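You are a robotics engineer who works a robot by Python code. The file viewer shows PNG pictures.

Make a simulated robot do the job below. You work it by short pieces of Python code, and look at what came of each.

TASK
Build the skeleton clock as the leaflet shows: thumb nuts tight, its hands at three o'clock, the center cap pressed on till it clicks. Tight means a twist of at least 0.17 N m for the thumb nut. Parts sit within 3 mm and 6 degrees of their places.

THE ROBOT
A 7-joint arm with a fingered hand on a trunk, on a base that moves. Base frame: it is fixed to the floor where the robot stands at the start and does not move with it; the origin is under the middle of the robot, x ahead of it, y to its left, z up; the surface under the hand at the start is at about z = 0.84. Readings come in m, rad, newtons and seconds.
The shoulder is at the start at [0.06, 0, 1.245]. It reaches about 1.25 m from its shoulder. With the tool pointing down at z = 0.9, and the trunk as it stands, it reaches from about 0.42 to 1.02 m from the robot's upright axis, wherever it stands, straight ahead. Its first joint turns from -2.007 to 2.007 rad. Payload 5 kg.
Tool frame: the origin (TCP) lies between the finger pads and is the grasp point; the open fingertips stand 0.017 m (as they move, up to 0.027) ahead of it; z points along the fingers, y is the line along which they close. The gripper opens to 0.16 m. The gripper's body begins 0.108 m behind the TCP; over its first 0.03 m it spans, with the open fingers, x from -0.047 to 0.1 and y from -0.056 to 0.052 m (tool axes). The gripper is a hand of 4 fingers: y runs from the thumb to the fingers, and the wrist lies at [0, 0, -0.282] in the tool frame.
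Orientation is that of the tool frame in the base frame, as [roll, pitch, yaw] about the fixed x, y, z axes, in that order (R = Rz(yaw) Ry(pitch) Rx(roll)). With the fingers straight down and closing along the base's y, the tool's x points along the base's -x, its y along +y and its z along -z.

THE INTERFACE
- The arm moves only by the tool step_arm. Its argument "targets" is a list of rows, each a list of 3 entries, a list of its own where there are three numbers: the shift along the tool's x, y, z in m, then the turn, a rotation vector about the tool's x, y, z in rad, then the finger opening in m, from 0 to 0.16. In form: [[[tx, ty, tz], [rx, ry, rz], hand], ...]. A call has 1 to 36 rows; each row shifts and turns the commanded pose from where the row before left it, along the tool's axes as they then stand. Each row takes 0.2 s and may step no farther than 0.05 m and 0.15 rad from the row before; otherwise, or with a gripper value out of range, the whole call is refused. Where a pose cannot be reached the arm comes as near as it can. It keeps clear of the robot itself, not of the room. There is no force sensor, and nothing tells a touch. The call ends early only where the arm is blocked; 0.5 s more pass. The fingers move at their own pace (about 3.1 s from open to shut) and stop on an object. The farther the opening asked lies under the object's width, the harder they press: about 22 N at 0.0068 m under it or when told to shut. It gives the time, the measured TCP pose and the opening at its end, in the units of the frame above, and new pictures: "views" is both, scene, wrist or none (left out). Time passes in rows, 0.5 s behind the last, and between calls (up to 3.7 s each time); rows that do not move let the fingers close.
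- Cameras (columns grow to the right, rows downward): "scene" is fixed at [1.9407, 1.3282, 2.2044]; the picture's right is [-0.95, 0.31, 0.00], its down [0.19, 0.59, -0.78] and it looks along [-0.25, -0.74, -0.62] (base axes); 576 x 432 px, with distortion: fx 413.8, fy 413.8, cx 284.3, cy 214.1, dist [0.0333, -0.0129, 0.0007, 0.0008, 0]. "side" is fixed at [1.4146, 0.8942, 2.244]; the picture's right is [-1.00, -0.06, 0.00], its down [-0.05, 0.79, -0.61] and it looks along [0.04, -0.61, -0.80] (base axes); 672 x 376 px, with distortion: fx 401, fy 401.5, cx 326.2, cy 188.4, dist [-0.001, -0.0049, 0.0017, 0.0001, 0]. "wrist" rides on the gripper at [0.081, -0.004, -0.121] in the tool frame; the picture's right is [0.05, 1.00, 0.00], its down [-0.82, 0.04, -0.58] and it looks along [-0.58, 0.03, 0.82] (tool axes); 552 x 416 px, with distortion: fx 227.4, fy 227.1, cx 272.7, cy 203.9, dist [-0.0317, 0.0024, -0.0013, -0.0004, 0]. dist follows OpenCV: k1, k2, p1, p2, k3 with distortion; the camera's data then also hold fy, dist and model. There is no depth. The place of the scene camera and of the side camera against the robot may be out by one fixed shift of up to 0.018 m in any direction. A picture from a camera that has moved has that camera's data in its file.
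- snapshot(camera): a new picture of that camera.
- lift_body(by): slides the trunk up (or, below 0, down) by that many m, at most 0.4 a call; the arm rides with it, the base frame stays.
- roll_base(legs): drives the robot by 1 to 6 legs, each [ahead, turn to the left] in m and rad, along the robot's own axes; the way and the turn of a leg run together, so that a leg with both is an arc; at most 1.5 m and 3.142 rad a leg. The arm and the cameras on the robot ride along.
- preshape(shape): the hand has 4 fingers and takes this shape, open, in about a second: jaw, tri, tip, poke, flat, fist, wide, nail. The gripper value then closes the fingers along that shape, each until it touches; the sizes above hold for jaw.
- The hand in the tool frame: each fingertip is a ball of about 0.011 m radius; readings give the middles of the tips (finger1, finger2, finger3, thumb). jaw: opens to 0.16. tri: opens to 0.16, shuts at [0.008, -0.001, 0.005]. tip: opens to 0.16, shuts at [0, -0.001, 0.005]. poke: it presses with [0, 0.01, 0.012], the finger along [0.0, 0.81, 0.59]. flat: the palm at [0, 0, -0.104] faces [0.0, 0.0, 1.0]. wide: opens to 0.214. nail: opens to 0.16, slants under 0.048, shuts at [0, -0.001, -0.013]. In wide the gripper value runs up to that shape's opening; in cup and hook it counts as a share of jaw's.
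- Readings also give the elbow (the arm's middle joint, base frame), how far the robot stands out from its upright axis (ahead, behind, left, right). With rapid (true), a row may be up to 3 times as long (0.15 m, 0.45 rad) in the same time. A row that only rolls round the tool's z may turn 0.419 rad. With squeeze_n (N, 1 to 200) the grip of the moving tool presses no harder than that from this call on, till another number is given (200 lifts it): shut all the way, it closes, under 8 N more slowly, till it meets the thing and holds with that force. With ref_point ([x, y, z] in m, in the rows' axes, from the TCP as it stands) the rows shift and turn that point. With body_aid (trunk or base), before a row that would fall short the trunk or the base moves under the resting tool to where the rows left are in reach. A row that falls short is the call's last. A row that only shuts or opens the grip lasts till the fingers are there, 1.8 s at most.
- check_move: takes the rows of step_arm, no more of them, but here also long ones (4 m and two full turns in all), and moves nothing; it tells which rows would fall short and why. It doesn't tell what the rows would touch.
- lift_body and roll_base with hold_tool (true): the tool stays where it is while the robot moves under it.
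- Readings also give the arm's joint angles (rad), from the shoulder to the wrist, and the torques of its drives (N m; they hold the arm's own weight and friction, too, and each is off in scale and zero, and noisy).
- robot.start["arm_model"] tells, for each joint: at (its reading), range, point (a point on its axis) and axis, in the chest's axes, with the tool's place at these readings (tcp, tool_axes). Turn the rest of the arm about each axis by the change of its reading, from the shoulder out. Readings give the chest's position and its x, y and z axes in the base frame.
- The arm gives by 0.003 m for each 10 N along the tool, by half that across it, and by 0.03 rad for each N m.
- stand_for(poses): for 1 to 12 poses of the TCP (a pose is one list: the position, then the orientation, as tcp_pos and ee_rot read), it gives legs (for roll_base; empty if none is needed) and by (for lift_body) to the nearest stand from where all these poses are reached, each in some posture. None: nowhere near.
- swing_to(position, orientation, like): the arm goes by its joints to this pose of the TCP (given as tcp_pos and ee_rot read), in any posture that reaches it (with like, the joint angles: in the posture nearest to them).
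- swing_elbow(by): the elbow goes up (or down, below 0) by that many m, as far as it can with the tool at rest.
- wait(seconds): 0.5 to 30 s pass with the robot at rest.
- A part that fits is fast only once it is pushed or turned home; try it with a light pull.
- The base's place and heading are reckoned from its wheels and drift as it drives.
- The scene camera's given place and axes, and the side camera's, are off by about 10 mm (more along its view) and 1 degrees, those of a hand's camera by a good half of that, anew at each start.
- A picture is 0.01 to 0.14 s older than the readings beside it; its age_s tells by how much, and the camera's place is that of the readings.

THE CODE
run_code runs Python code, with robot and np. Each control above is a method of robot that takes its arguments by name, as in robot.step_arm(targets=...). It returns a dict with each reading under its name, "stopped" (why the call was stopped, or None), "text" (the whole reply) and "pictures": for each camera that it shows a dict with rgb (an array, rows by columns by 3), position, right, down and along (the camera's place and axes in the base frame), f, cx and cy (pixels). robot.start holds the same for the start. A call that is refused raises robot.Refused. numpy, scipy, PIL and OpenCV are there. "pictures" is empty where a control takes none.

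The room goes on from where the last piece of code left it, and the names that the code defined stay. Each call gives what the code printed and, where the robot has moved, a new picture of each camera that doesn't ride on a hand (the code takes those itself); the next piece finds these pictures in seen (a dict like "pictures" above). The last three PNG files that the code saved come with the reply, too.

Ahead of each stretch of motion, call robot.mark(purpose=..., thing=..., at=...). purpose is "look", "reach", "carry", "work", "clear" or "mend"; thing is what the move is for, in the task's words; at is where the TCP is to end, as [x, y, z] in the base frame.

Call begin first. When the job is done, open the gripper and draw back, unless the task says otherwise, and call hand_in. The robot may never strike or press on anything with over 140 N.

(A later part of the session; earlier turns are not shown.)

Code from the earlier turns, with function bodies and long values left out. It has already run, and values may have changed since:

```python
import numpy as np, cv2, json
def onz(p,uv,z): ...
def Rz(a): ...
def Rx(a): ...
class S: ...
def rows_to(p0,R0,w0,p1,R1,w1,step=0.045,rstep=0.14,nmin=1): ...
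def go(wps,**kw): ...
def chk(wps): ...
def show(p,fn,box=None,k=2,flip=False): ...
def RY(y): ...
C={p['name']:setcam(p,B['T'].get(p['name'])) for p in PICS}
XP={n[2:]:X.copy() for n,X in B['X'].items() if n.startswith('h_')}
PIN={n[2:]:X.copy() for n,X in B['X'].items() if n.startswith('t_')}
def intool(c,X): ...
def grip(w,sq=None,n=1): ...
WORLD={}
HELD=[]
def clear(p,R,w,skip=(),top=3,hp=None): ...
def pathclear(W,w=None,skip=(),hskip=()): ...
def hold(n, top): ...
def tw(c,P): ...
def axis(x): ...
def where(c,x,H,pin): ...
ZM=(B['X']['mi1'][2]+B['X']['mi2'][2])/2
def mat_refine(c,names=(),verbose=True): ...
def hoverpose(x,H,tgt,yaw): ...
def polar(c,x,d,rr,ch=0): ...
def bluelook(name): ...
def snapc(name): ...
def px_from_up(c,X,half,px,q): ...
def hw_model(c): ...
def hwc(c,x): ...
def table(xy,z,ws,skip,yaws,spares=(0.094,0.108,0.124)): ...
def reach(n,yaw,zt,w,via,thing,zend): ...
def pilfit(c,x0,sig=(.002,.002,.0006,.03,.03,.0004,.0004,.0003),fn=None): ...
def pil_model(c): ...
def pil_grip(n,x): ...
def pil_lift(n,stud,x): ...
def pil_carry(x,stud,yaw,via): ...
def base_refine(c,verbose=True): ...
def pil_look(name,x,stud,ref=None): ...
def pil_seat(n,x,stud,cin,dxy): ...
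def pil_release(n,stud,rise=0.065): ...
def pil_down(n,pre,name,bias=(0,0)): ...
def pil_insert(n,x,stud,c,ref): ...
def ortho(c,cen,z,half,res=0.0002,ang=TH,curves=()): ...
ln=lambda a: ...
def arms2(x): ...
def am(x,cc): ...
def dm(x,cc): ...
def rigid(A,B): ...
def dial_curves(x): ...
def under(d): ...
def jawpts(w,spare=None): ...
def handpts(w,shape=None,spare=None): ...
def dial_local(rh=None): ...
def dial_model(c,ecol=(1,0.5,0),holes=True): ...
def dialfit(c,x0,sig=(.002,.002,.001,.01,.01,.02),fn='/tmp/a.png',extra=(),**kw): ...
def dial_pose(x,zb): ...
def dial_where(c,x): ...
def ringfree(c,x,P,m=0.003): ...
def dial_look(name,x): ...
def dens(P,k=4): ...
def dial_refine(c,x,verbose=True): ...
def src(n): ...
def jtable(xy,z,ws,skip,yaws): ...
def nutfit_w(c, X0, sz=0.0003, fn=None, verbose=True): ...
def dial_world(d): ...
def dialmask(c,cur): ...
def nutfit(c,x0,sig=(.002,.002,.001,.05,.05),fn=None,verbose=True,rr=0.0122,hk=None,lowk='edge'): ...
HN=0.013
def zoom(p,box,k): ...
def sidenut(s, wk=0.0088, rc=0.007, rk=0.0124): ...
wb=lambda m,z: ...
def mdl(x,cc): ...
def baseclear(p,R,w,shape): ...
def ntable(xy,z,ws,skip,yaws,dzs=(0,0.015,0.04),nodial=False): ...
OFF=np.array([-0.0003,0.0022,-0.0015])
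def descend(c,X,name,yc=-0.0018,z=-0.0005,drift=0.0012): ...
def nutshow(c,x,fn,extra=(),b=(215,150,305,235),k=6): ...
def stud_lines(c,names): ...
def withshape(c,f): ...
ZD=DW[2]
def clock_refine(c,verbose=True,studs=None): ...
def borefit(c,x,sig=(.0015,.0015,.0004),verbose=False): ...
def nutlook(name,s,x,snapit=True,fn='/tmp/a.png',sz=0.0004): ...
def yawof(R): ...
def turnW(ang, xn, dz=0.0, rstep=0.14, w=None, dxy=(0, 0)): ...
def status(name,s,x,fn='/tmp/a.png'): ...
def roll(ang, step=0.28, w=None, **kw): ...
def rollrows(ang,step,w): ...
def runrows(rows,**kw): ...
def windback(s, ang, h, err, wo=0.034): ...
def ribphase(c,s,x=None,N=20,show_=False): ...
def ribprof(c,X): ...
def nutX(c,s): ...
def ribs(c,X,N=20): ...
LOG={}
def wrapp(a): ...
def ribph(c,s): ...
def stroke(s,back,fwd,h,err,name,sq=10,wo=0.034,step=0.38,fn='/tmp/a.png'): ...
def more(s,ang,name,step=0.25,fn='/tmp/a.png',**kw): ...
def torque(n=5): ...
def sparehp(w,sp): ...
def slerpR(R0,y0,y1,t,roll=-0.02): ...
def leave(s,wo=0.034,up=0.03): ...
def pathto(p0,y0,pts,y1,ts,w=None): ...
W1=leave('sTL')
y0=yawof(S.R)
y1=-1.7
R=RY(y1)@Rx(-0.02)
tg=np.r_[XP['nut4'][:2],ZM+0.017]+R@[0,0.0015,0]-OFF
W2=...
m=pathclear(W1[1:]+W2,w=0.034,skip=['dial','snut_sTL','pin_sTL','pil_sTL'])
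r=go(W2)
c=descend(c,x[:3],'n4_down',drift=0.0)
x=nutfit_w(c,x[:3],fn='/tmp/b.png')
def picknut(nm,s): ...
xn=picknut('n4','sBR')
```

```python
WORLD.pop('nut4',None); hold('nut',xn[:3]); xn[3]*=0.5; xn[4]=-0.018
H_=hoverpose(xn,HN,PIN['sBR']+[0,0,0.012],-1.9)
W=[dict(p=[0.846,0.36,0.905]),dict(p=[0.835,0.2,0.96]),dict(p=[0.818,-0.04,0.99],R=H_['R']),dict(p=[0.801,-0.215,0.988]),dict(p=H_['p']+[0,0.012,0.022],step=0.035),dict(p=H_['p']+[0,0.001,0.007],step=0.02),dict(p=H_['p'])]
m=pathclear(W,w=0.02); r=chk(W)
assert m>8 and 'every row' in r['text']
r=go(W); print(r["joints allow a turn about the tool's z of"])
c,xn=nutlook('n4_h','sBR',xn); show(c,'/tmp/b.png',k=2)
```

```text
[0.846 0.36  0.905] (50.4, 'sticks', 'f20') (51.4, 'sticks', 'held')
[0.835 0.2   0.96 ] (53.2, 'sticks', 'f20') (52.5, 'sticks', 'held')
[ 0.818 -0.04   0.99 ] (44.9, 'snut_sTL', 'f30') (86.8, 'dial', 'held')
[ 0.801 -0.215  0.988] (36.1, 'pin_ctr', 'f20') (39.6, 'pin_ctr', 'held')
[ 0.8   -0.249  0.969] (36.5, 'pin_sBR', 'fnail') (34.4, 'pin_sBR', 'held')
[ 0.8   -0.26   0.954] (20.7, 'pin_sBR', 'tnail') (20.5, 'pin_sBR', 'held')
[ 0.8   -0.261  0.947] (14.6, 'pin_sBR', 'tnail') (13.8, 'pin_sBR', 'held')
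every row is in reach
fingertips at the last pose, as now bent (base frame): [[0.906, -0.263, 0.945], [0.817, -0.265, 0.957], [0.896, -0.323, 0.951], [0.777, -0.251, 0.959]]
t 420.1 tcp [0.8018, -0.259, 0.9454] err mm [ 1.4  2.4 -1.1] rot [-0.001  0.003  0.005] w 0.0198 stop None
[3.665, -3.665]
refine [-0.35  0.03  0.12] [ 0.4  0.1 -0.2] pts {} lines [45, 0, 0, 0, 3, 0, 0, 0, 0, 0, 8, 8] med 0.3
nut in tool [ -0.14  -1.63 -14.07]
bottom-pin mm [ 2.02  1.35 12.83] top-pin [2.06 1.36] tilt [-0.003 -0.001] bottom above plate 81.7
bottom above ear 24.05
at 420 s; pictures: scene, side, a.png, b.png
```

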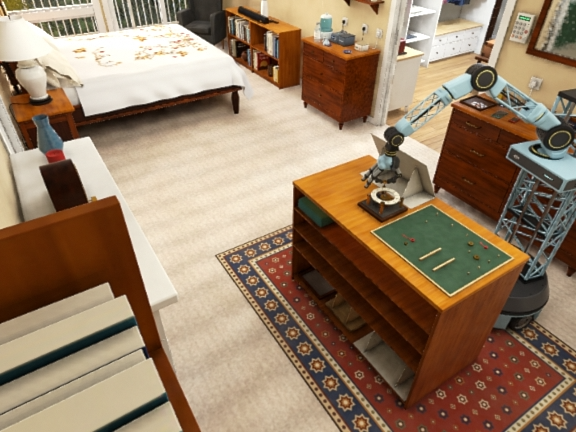

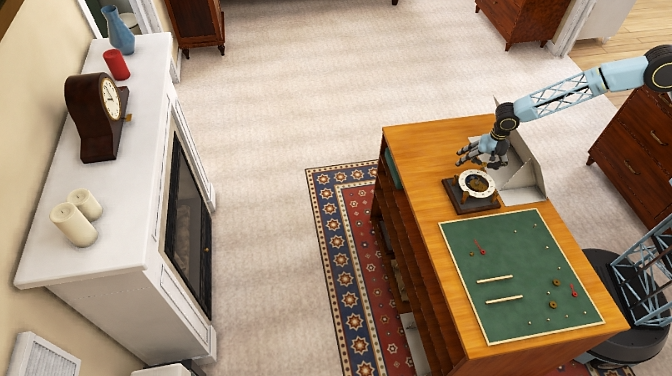

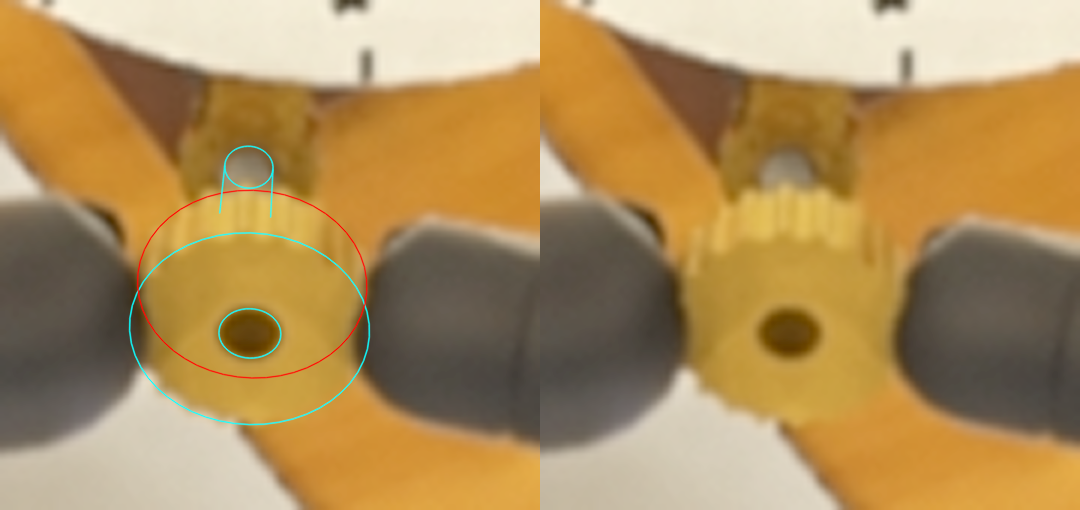

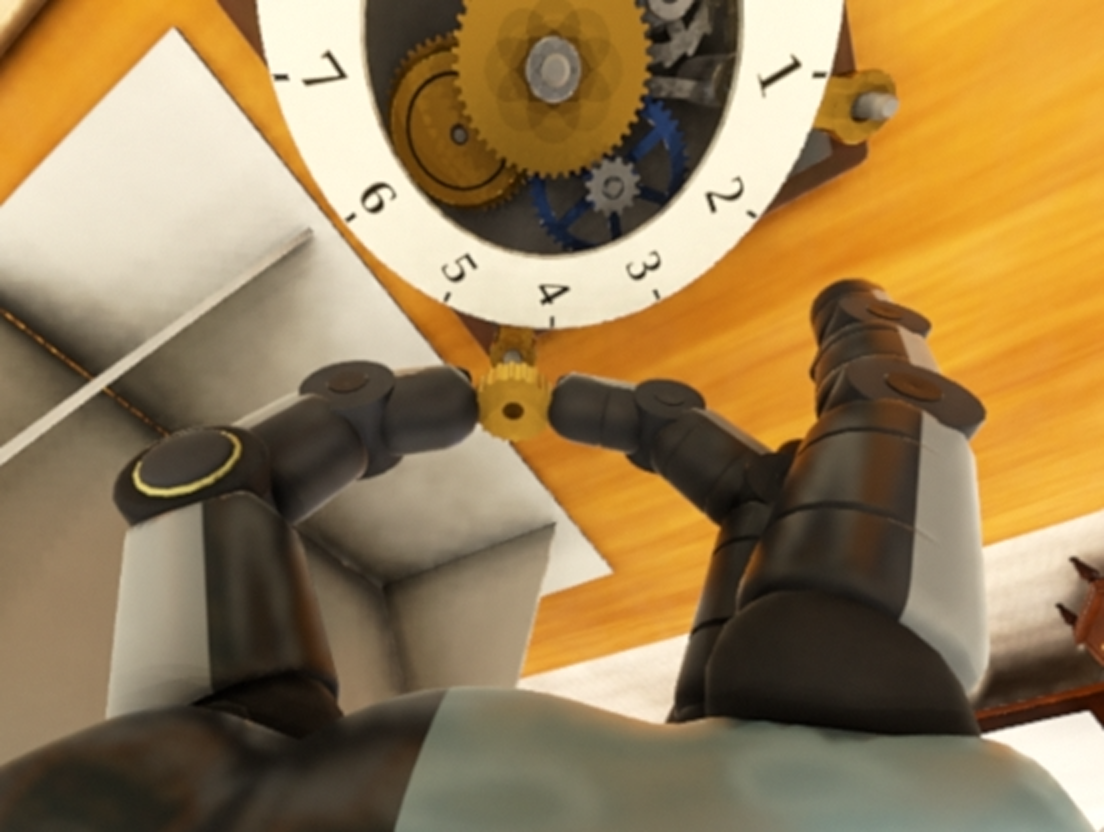

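```python
f1=onz(c,np.array([310/2,232/2]),0.843); f2=onz(c,np.array([554/2,524/2]),0.843); print(f1,f2)
S2=np.array([f2*(1-t)+(f2+np.array([0.64,-0.224,1.03])-np.array([0.7077,-0.2077,0.842]))*t for t in np.linspace(0,1,16)])
WORLD['strut2']=[(p[0],p[1],0.003,0.84,p[2]) for p in S2]
out=[]
for yw in np.arange(-1.8,-4.9,-0.15):
    ms=[]
    for w_,sps in ((0.02,(0.094,0.11,0.124)),(0.033,(0.094,0.11,0.125))):
        for sp in sps:
            p=np.r_[PIN['sBR'][:2],ZD+0.001]
            ms+=clear(p,RY(yw),0,skip=['dial','pin_sBR','pil_sBR'],top=1,hp=handpts(w_,spare=sp))+clear(p,RY(yw),0,skip=['pin_sBR','pil_sBR'],top=1,hp=sparehp(w_,sp))
    m=min(ms); out.append(f'{yw:.2f}:{m[0]:.0f}({m[1]},{m[2]})')
print(' '.join(out))
def ease(c,xn,s,dz,gain=0.8,step=0.008):
    b_=tw(c,xn[:3]+axis(xn)*HN); d=np.r_[(PIN[s]-b_)[:2]*gain,0]; p0=S.p.copy(); return p0,d,b_
p0,d,b_=ease(c,xn,'sBR',0); dz=(PIN['sBR'][2]+0.003)-b_[2]
r=go([dict(p=p0+d+[0,0,dz*0.6]),dict(p=p0+d+[0,0,dz])])
c,xn=nutlook('n4_low','sBR',xn)
```

```text
[ 0.7083 -0.2085  0.843 ] [ 0.7645 -0.4537  0.843 ]
-1.80:6(dial,f10) -1.95:17(dial,f10) -2.10:27(dial,f10) -2.25:37(blue,f20) -2.40:39(blue,f20) -2.55:36(blue,th0) -2.70:34(blue,th0) -2.85:31(hourw,th0) -3.00:26(hourw,th0) -3.15:22(pin_ctr,th1) -3.30:14(pin_ctr,th1) -3.45:9(pin_ctr,th1) -3.60:8(pin_ctr,th1) -3.75:10(pin_ctr,th1) -3.90:14(blue,th0) -4.05:14(blue,th0) -4.20:16(blue,th0) -4.35:19(blue,th0) -4.50:22(blue,th0) -4.65:7(strut,f30) -4.80:-8(strut,f30)
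t 420.8 tcp [0.7992, -0.2608, 0.9371] err mm [0.4 1.7 0.4] rot [-0.001  0.004  0.005] w 0.0198 stop None
refine [ 0.27  0.52 -0.09] [ 0.2  0.  -0.2] pts {} lines [44, 0, 0, 0, 2, 0, 0, 0, 0, 0, 8, 8] med 0.28
nut in tool [ -0.13  -1.63 -14.07]
bottom-pin mm [-0.12  0.03  4.02] top-pin [-0.07  0.04] tilt [-0.004 -0.   ] bottom above plate 72.9
bottom above ear 15.25
at 421 s; pictures: scene, side, a.png
```

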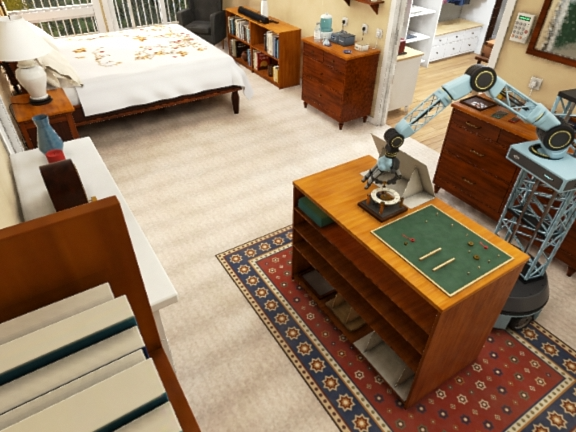

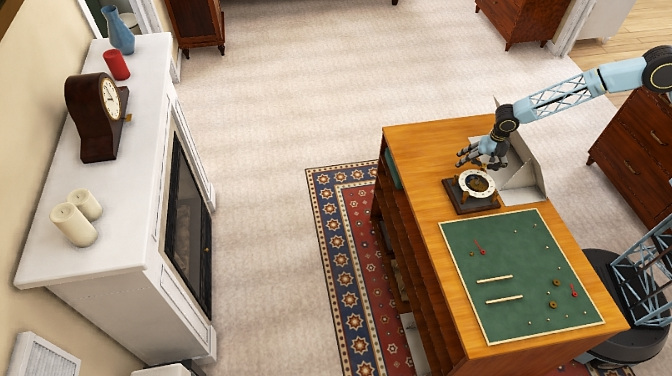

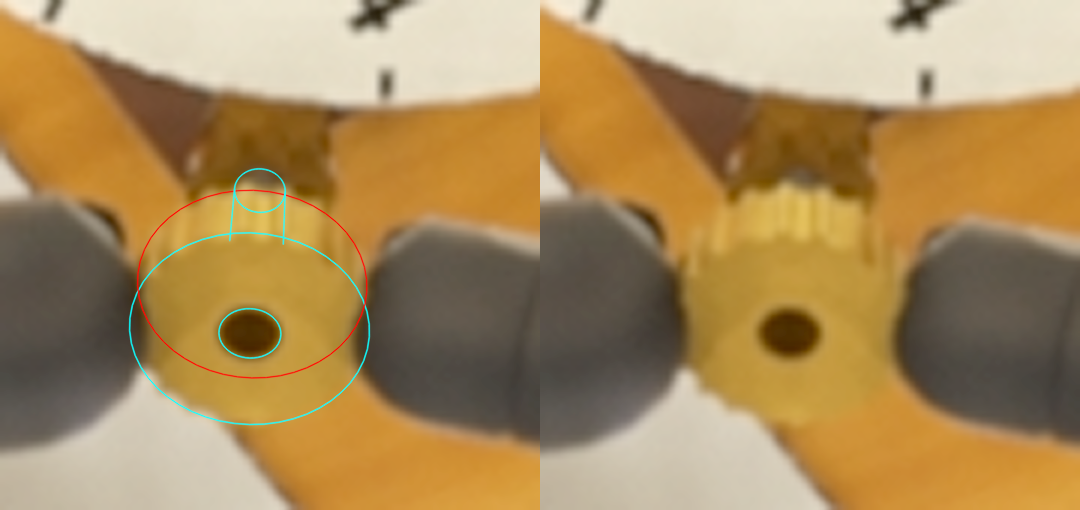

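```python
r=go([dict(p=S.p+[0,0,-0.012],step=0.0025)])
c,xt=status('n4_on','sBR',xn); LOG['sBR']=ribph(c,'sBR'); x2=borefit(c,xn,sig=(.0015,.0015,.001)); print(x2[:3]*1e3); where(c,x2,HN,PIN['sBR'])
```

```text
t 422.0 tcp [0.7985, -0.2597, 0.9252] err mm [-0.3  2.8  0.5] rot [-0.001  0.003  0.005] w 0.0202 stop None
n4_on yaw -1.9 nut bottom above ear 4.95 tcp above dial 2.57 nut in tool [ -0.4  -1.3 -15.4] tq [-2.15, -30.98, 2.25, -3.64, -0.23, 0.2, 0.0] w 0.0202 spares [0.0305, 0.101, 0.0019] [-0.0306, 0.1078, -0.0006]
[ -1.3826  -1.346  -14.0449]
bottom-pin mm [-0.34 -1.04 -7.63] top-pin [-0.31 -1.03] tilt [-0.002 -0.   ] bottom above plate 61.2
at 422 s; pictures: scene, side, a.png
```

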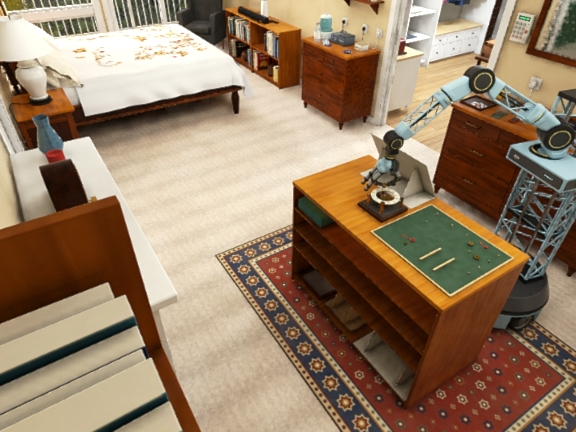

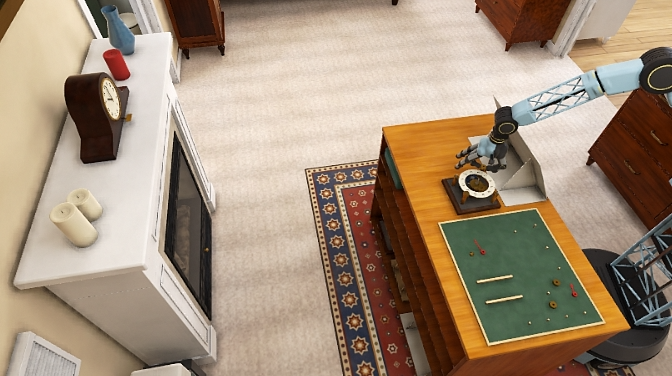

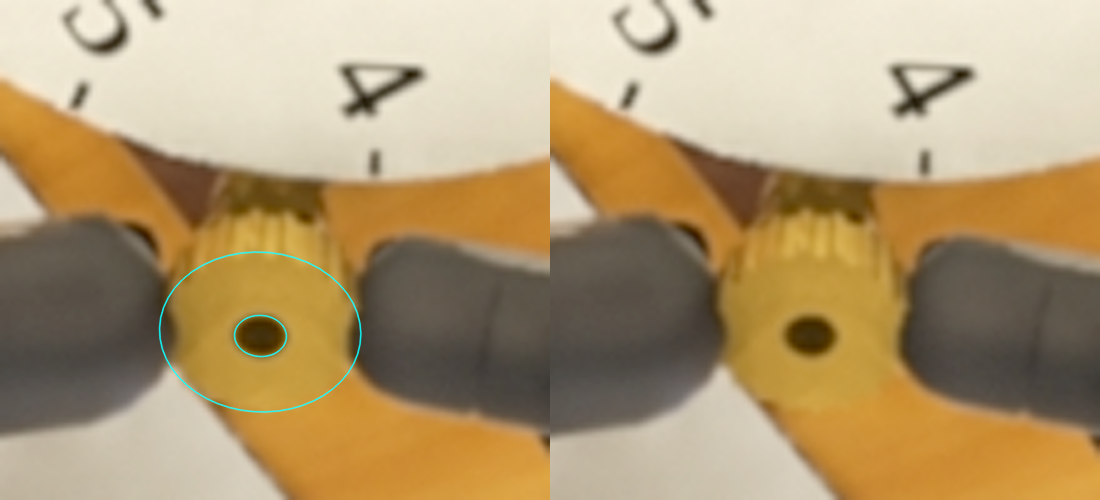

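```python
robot.mark(purpose='work',thing='thumb nut (screw on, near right)',at=[float(PIN['sBR'][0]),float(PIN['sBR'][1]),float(ZD+0.002)])
xn[:3]=[0,-0.001,-0.015]
W=turnW(2.62,xn,dz=0.0003); assert 'every row' in chk(W)['text']
r=go(W,squeeze_n=10)
c,xt=status('n4_t1','sBR',xn); ph=ribph(c,'sBR'); print('slip',wrapp(ph-LOG['sBR'])); LOG['sBR']=ph
print('true-cmd',np.round((c['T'][0]-S.p)*1e3,1),r["joints allow a turn about the tool's z of"],r['elbow'])
```

```text
every row is in reach
fingertips at the last pose, as now bent (base frame): [[0.703, -0.309, 0.923], [0.779, -0.264, 0.935], [0.684, -0.252, 0.927], [0.82, -0.256, 0.938]]
t 426.2 tcp [0.7959, -0.2603, 0.9242] err mm [-0.4  1.8 -0.8] rot [-0.004 -0.002 -0.001] w 0.019 stop None
n4_t1 yaw 1.76 nut bottom above ear 4.33 tcp above dial 1.33 nut in tool [ -0.6  -1.2 -16. ] tq [-1.1, -31.7, -7.82, -4.63, -0.33, -0.47, -0.22] w 0.019 spares [0.0295, 0.0951, 0.0039] [-0.0305, 0.0951, 0.0045]
slip 0.002435208436103453
true-cmd [ 0.3  2.6 -0.9] [1.047, -6.283] [0.499, -0.0682, 1.4799]
at 426 s; pictures: scene, side, a.png
```

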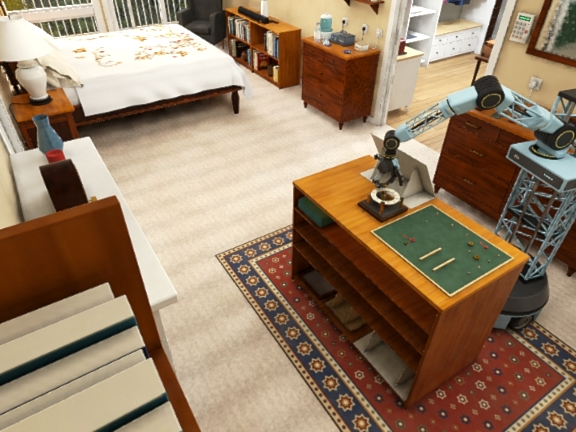

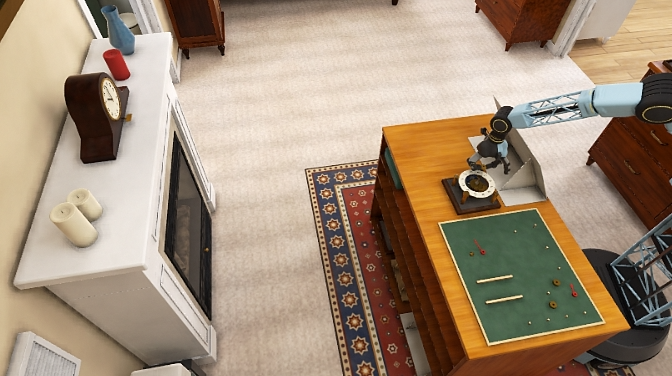

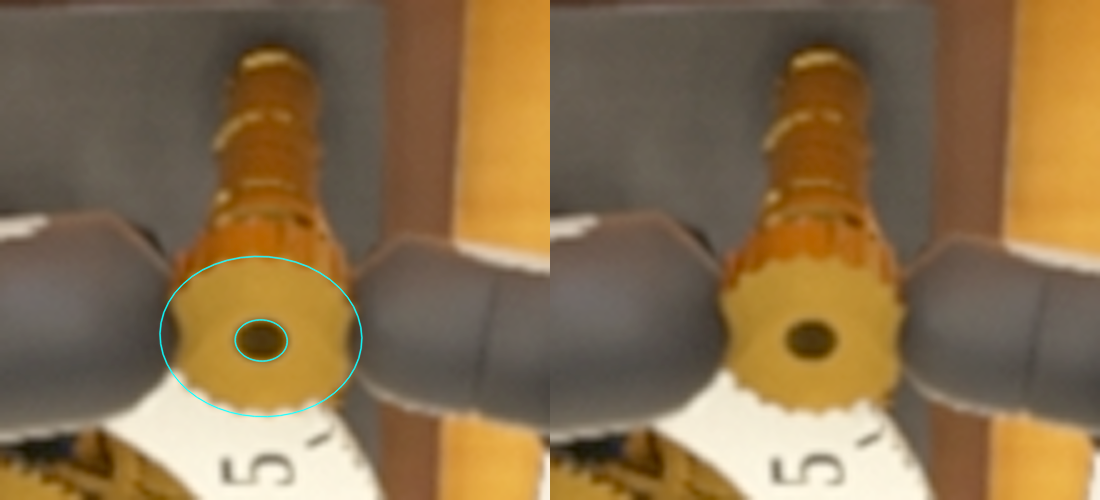

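```python
ERR=np.array([0.0002,0.0023,-0.0007]); TOT={'sBR':2.62}
def rundown(s,n,ang,hs,pre):
    for i in range(n):
        c=stroke(s,ang,ang,hs[i],ERR,f'{pre}{i}',sq=10,wo=0.033,step=0.41,fn=f'/tmp/{"abc"[i%3]}.png'); TOT[s]+=ang
        X=nutX(c,s); t=intool(c,X); hd=c['T'][0][2]-ZD; print('  total',round(TOT[s],1),'true-cmd',np.round((c['T'][0]-S.p)*1e3,1))
        if S.last['stopped'] or S.last['width']<0.016 or np.hypot(*t[:2])>0.0025 or hd<0.0003 or X[2]-HN-ZD<0.0006: print('pause'); break
rundown('sBR',4,2.62,[0.0026]*4,'n4_s')
```

```text
t 432.3 tcp [0.7979, -0.2602, 0.9243] err mm [ 0.   0.9 -1.8] rot [ 0.002 -0.    -0.007] w 0.0194 stop None
n4_s0 yaw 1.76 nut bottom above ear 3.68 tcp above dial 1.56 nut in tool [ -0.6  -0.3 -15.1] tq [-2.4, -34.51, -8.69, -6.04, -0.15, -0.92, -0.06] w 0.0194 spares [0.0303, 0.0957, 0.0046] [-0.0305, 0.0951, 0.0045]
slip mod 0.314: 0.017
  total 5.2 true-cmd [-0.4  1.7 -1.7]
t 438.0 tcp [0.7977, -0.2602, 0.9238] err mm [-0.2  0.9 -2.3] rot [-0.     0.002 -0.007] w 0.0186 stop None
n4_s1 yaw 1.76 nut bottom above ear 3.37 tcp above dial 0.96 nut in tool [ -0.2  -0.5 -15.4] tq [-1.64, -33.6, -8.47, -5.95, -0.33, -0.61, 0.01] w 0.0186 spares [0.0301, 0.0985, 0.0022] [-0.0306, 0.0938, 0.0041]
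slip mod 0.314: 0.006
  total 7.9 true-cmd [-0.4  2.  -2.3]
t 443.7 tcp [0.7977, -0.2589, 0.9247] err mm [-0.2  2.2 -1.4] rot [ 0.003 -0.002 -0.007] w 0.0192 stop None
n4_s2 yaw 1.76 nut bottom above ear 2.8 tcp above dial 0.86 nut in tool [ -0.2  -0.2 -14.9] tq [-1.81, -33.66, -8.11, -5.14, -0.24, -0.63, 0.09] w 0.0192 spares [0.0295, 0.0976, 0.0043] [-0.0294, 0.0959, 0.0041]
slip mod 0.314: 0.001
  total 10.5 true-cmd [-0.   2.1 -2.4]
t 449.9 tcp [0.7976, -0.259, 0.9249] err mm [-0.3  2.1 -1.2] rot [ 0.001 -0.    -0.006] w 0.0192 stop None
n4_s3 yaw 1.76 nut bottom above ear 2.4 tcp above dial 1.03 nut in tool [ -0.1  -0.1 -14.4] tq [-1.56, -34.73, -8.46, -6.08, -0.13, -0.82, -0.02] w 0.0192 spares [0.0301, 0.099, 0.0037] [-0.0302, 0.1016, 0.0023]
slip mod 0.314: 0.006
  total 13.1 true-cmd [-0.4  2.2 -2.3]
at 450 s; pictures: scene, side, b.png, c.png, a.png
```

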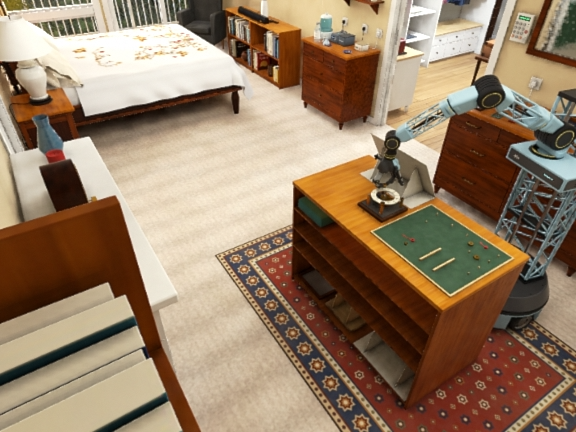

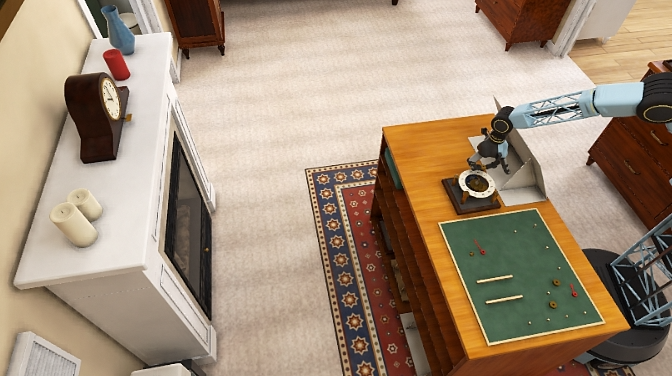

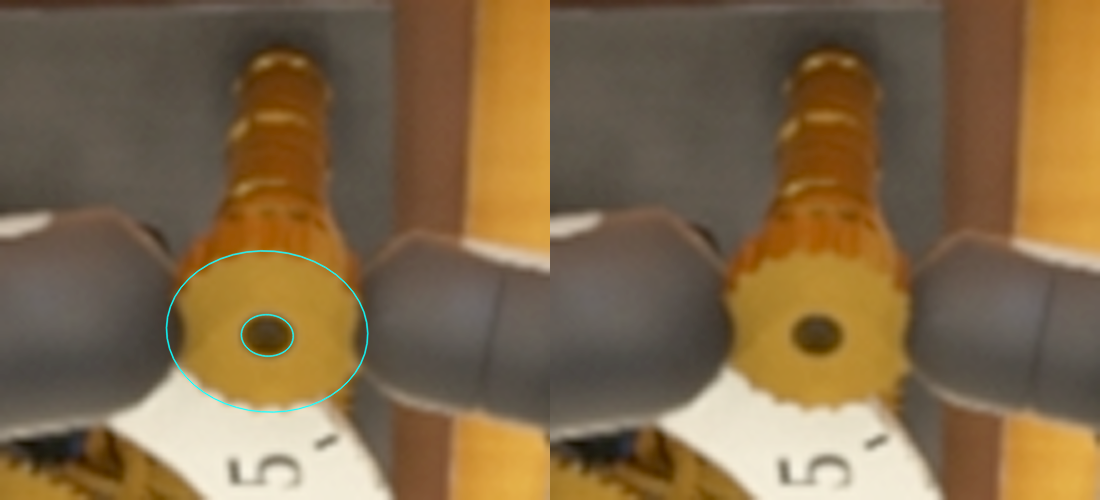

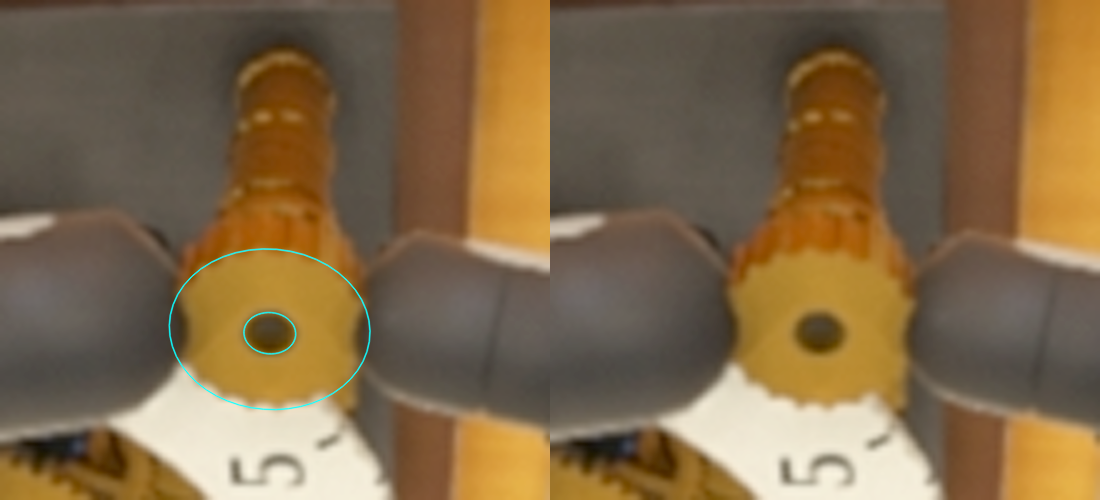

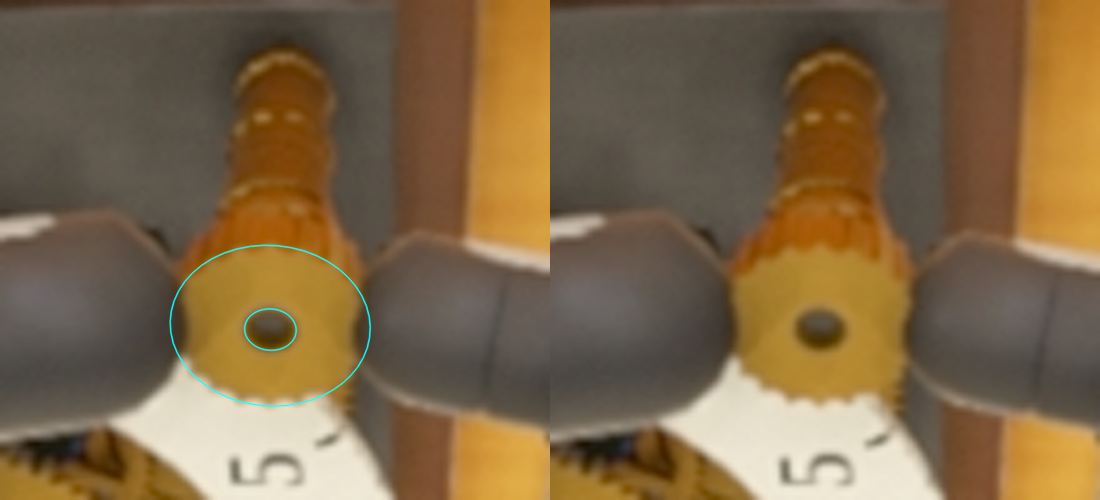

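```python
rundown('sBR',4,2.62,[0.0026]*4,'n4_u')
```

```text
t 455.6 tcp [0.7972, -0.2588, 0.9246] err mm [-0.7  2.3 -1.5] rot [-0.001  0.002 -0.007] w 0.0183 stop None
n4_u0 yaw 1.76 nut bottom above ear 2.28 tcp above dial 0.84 nut in tool [  0.1  -0.5 -14.4] tq [-3.06, -34.51, -7.03, -6.36, 0.1, -0.58, -0.04] w 0.0183 spares [0.0304, 0.0948, 0.0033] [-0.0305, 0.0933, 0.0042]
slip mod 0.314: 0.0
  total 15.7 true-cmd [-0.4  2.3 -2.5]
t 461.3 tcp [0.7976, -0.2588, 0.9245] err mm [-0.3  2.3 -1.6] rot [ 0.004 -0.002 -0.007] w 0.0196 stop None
n4_u1 yaw 1.76 nut bottom above ear 1.52 tcp above dial 0.72 nut in tool [ -0.1  -0.2 -13.8] tq [-1.37, -32.99, -8.4, -4.78, -0.4, -0.6, -0.02] w 0.0196 spares [0.0302, 0.0936, 0.004] [-0.0291, 0.0952, 0.0052]
slip mod 0.314: -0.002
  total 18.3 true-cmd [-0.1  2.2 -2.6]
t 467.1 tcp [0.7977, -0.2586, 0.9247] err mm [-0.2  2.5 -1.4] rot [ 0.003  0.003 -0.006] w 0.0187 stop None
n4_u2 yaw 1.76 nut bottom above ear 1.2 tcp above dial 0.86 nut in tool [  0.2  -0.1 -13.3] tq [-3.04, -34.58, -6.92, -5.85, 0.09, -0.58, -0.07] w 0.0187 spares [0.0299, 0.0943, 0.0032] [-0.0291, 0.0952, 0.0052]
slip mod 0.314: 0.005
  total 21.0 true-cmd [-0.3  2.4 -2.4]
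t 472.6 tcp [0.7979, -0.2592, 0.9245] err mm [ 0.   1.9 -1.6] rot [-0.001 -0.002 -0.012] w 0.0186 stop None
n4_u3 yaw 1.75 nut bottom above ear 0.91 tcp above dial 0.7 nut in tool [ -0.3   0.  -13.2] tq [-2.82, -33.49, -7.33, -5.69, -0.14, -0.6, -0.13] w 0.0186 spares [0.0292, 0.0953, 0.0047] [-0.0298, 0.0987, 0.0027]
slip mod 0.314: 0.046
  total 23.6 true-cmd [ 0.1  1.9 -2.6]
at 473 s; pictures: scene, side, b.png, c.png, a.png
```

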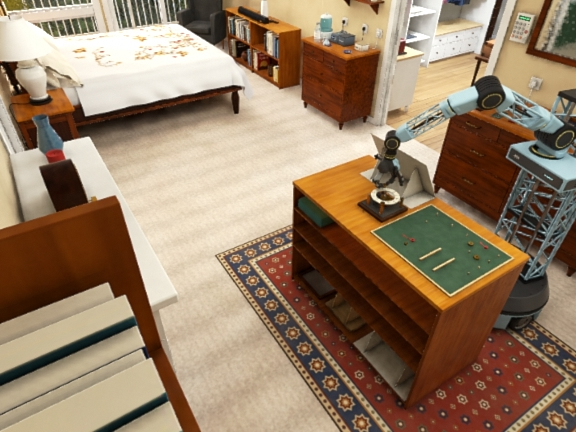

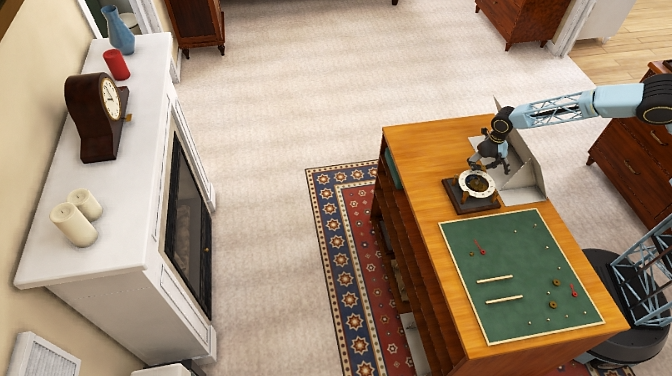

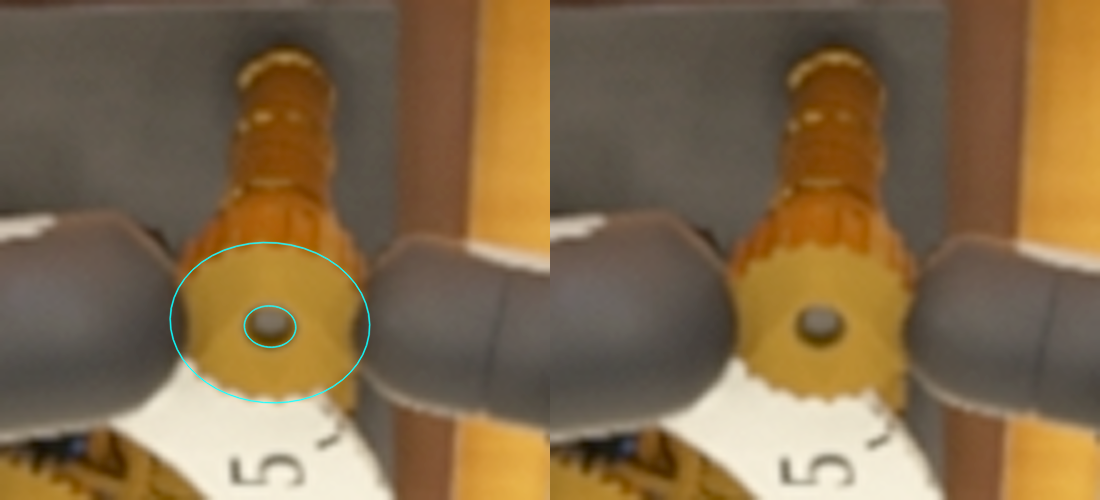

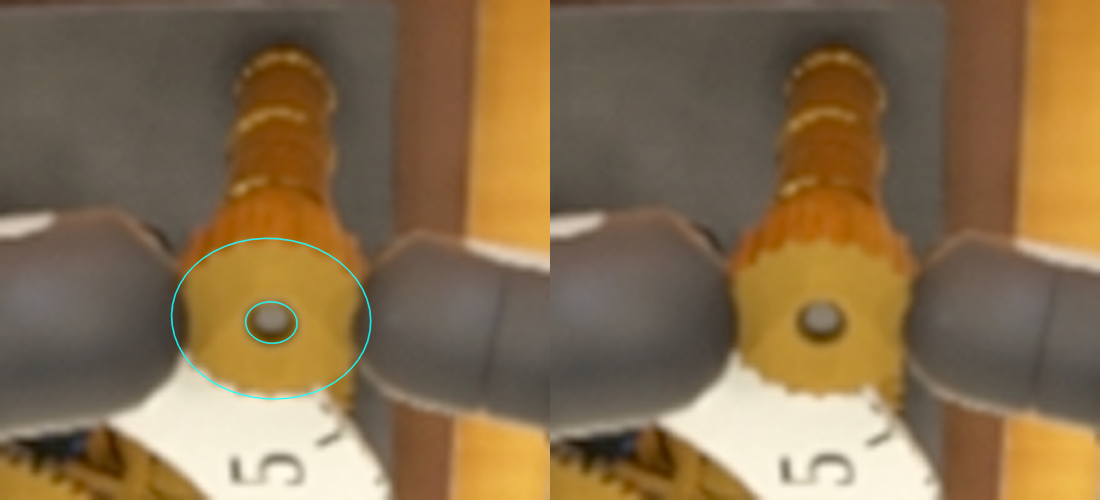

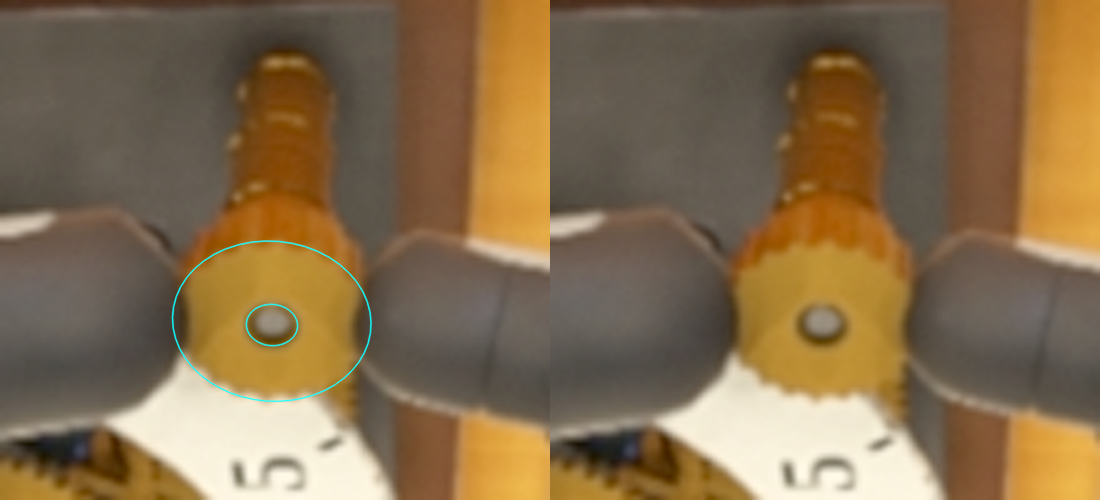

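```python
c=stroke('sBR',2.62,2.62,0.0028,ERR,'n4_v0',sq=16,wo=0.033,step=0.38); TOT['sBR']+=2.62; torque(2)
```

```text
t 478.5 tcp [0.7967, -0.26, 0.9261] err mm [-1.2  1.1  0. ] rot [ 0.008 -0.002 -0.008] w 0.0186 stop None
n4_v0 yaw 1.76 nut bottom above ear 0.65 tcp above dial 2.42 nut in tool [ -0.4  -0.3 -11.2] tq [-0.94, -31.74, -7.48, -4.59, -0.17, -0.49, -0.12] w 0.0186 spares [0.0301, 0.1002, 0.0027] [-0.0305, 0.099, 0.0025]
slip mod 0.314: 0.047
twist 0.016 +- 0.038 [-0.12, 0.06, 0.19] w 0.0186
at 479 s; pictures: scene, side, a.png
```

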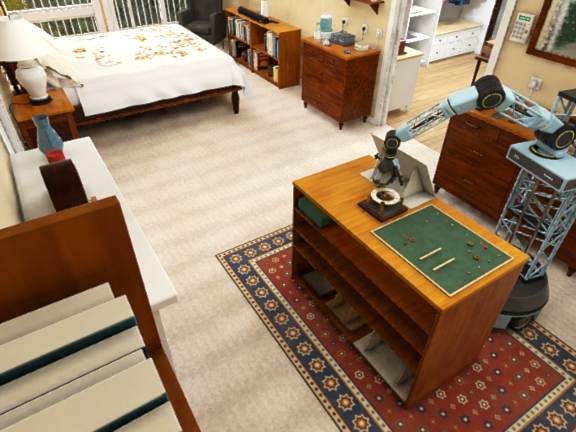

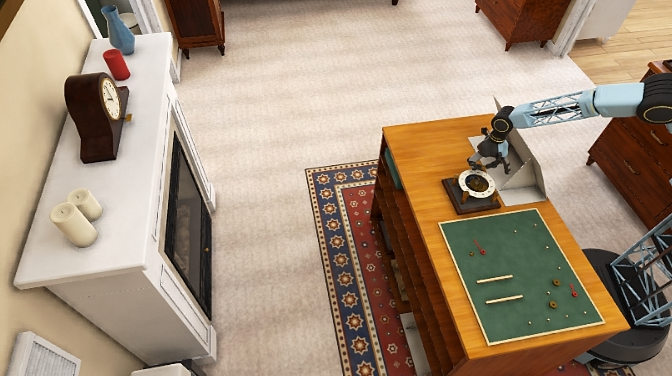

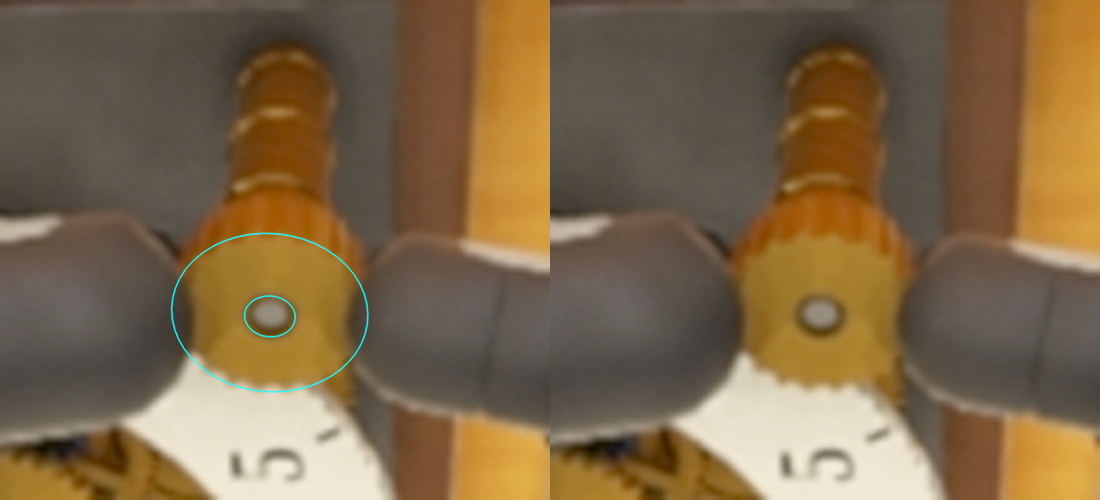

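```python
def deep_setup(s,back,name,err,h=-0.003,wo=0.032):
    p1=np.r_[PIN[s][:2],ZD+h]-err; R1=S.R@Rz(-back)
    rows=[[[0,0,0],[0,0,0],wo]]+rollrows(-back,0.41,wo)+[[[0,0,0],[0,0,0],wo]]+rows_to(S.p,R1,wo,p1,R1,wo,0.045,0.14,1)
    r=runrows(rows); c,xt=status(name,s,np.r_[0,0,-0.016]); ph=ribph(c,s); print('moved',round(wrapp(ph-(LOG[s]-back)),3)); LOG[s]=ph; return c,xt
def deep_turn(s,c,xt,ang,name,h=-0.0035,n=4,fn='/tmp/a.png'):
    d=[0.8*(xt[0]-0.0002),0.8*(xt[1]+0.0003),0.9*(c['T'][0][2]-ZD-h)]
    r=runrows([[[float(v) for v in d],[0,0,0],0.028],[[0,0,0],[0,0,0],0.0]]+rollrows(ang,0.12,0.0),squeeze_n=30)
    c,xt=status(name,s,np.r_[0,0,-0.016],fn); ph=ribph(c,s); print('slip',round(wrapp(ph-LOG[s]),3),r['fingertips']); LOG[s]=ph
    return torque(n)
c,xt=deep_setup('sBR',2.64,'n4_b',np.array([0.0,0.0022,-0.0008]))
```

```text
t 482.9 tcp [0.7976, -0.2596, 0.9186] err mm [-0.5  1.4 -2. ] rot [-0.002  0.007  0.007] w 0.0328 stop None
n4_b yaw -1.87 nut bottom above ear 1.1 tcp above dial -3.59 nut in tool [ -0.3  -0.  -17.7] tq [-1.85, -33.69, 3.8, -5.03, -0.11, -0.18, 0.18] w 0.0328 spares [0.0308, 0.1239, -0.0128] [-0.0299, 0.1247, -0.0149]
moved -0.031
at 483 s; pictures: scene, side, a.png
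```

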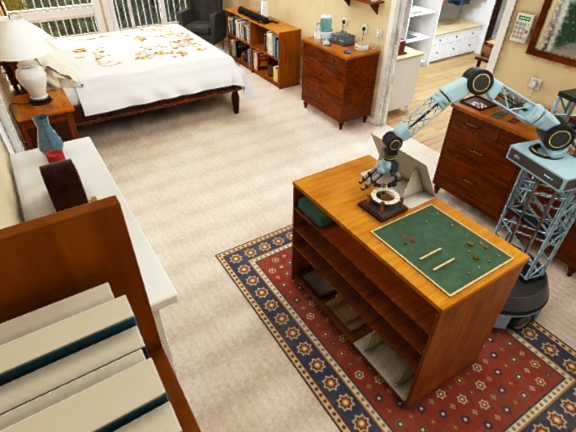

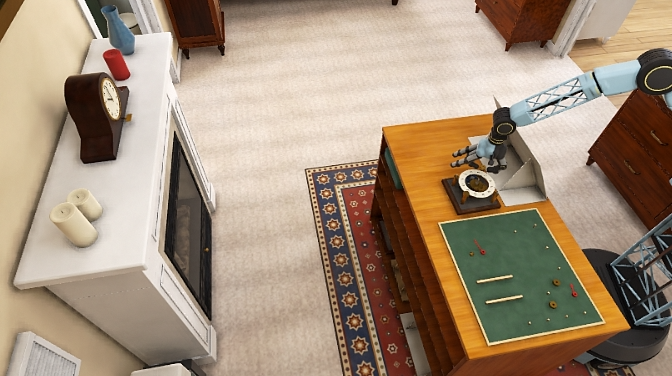

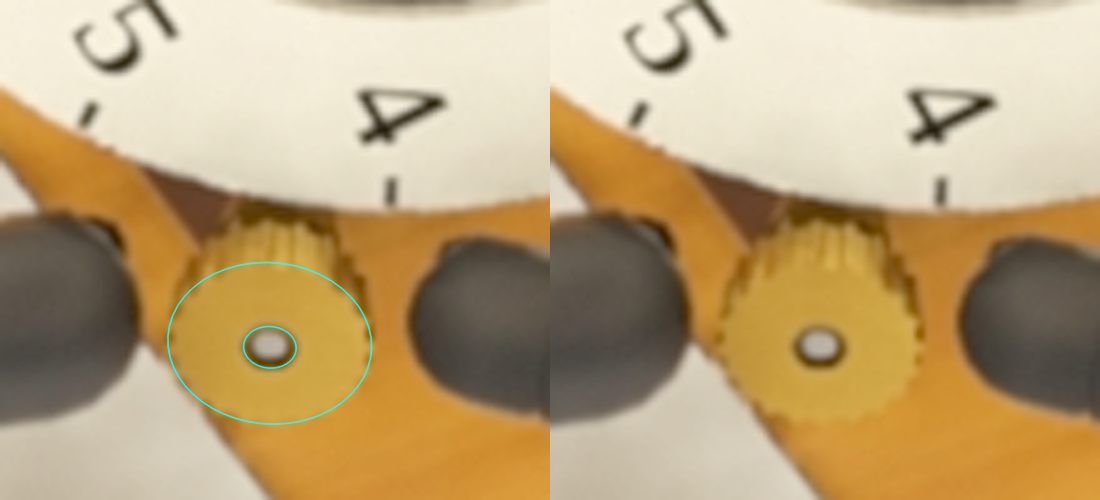

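```python
tq=deep_turn('sBR',c,xt,0.47,'n4_d1',n=3)
```

```text
t 485.8 tcp [0.7976, -0.2601, 0.9185] err mm [-0.6  1.3 -2.2] rot [0.003 0.002 0.003] w 0.0182 stop None
n4_d1 yaw -2.35 nut bottom above ear 1.14 tcp above dial -3.67 nut in tool [  0.1  -0.5 -17.8] tq [-2.57, -34.43, 3.2, -5.29, 0.1, 0.17, 0.16] w 0.0182 spares [0.0294, 0.0974, 0.0034] [-0.0297, 0.094, 0.0043]
slip 0.053 [[0.0294, 0.0974, 0.0034], [-0.0007, 0.0185, -0.0125], [-0.0297, 0.094, 0.0043], [-0.0006, -0.0236, -0.0137]]
twist 0.098 +- 0.032 [0.16, 0.13, 0.08, 0.13] w 0.0182
at 487 s; pictures: scene, side, a.png
```

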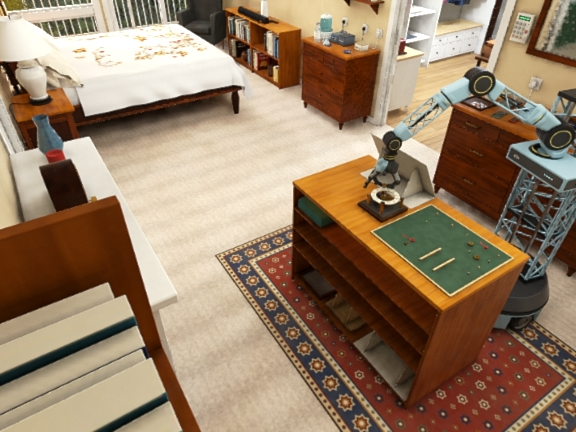

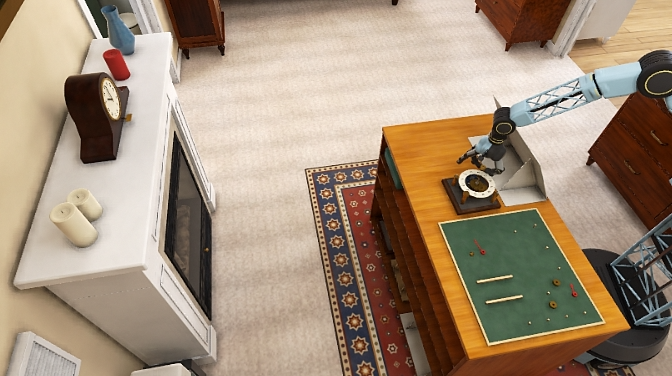

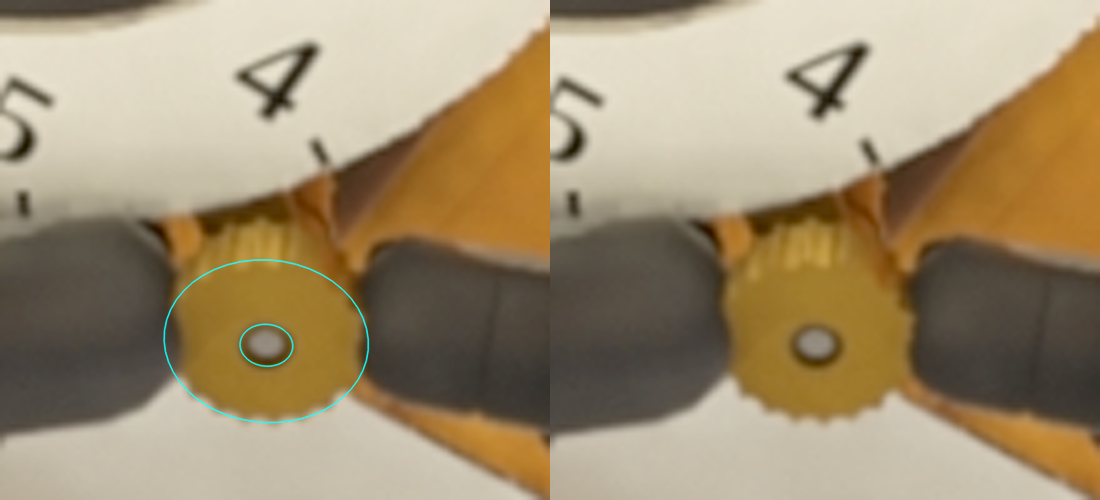

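```python
def deep_again(s,back,ang,name,n=3,wo=0.03,fn='/tmp/a.png'):
    rows=[[[0,0,0],[0,0,0],wo]]+rollrows(-back,0.25,wo)+[[[0,0,0],[0,0,0],0.0]]+rollrows(ang,0.12,0.0)
    r=runrows(rows,squeeze_n=30)
    c,xt=status(name,s,np.r_[0,0,-0.016],fn); ph=ribph(c,s); print('slip',round(wrapp(ph-(LOG[s]-back)),3),r['fingertips']); LOG[s]=ph
    return torque(n)
tq=deep_again('sBR',0.47,0.42,'n4_d2')
```

```text
t 491.1 tcp [0.7973, -0.26, 0.9184] err mm [-0.9  1.4 -2.3] rot [-0.    -0.     0.007] w 0.0187 stop None
n4_d2 yaw -2.29 nut bottom above ear 0.89 tcp above dial -4.19 nut in tool [  0.2  -0.1 -18.1] tq [-2.43, -33.78, 3.33, -4.79, 0.0, 0.02, -0.01] w 0.0187 spares [0.0298, 0.1009, 0.0021] [-0.0292, 0.1068, -0.0016]
slip 0.11 [[0.0298, 0.1009, 0.0021], [-0.0007, 0.0185, -0.0125], [-0.0292, 0.1068, -0.0016], [0.0, -0.0223, -0.0152]]
twist 0.19 +- 0.032 [-0.01, 0.34, 0.18, 0.36] w 0.0186
at 493 s; pictures: scene, side, a.png
```

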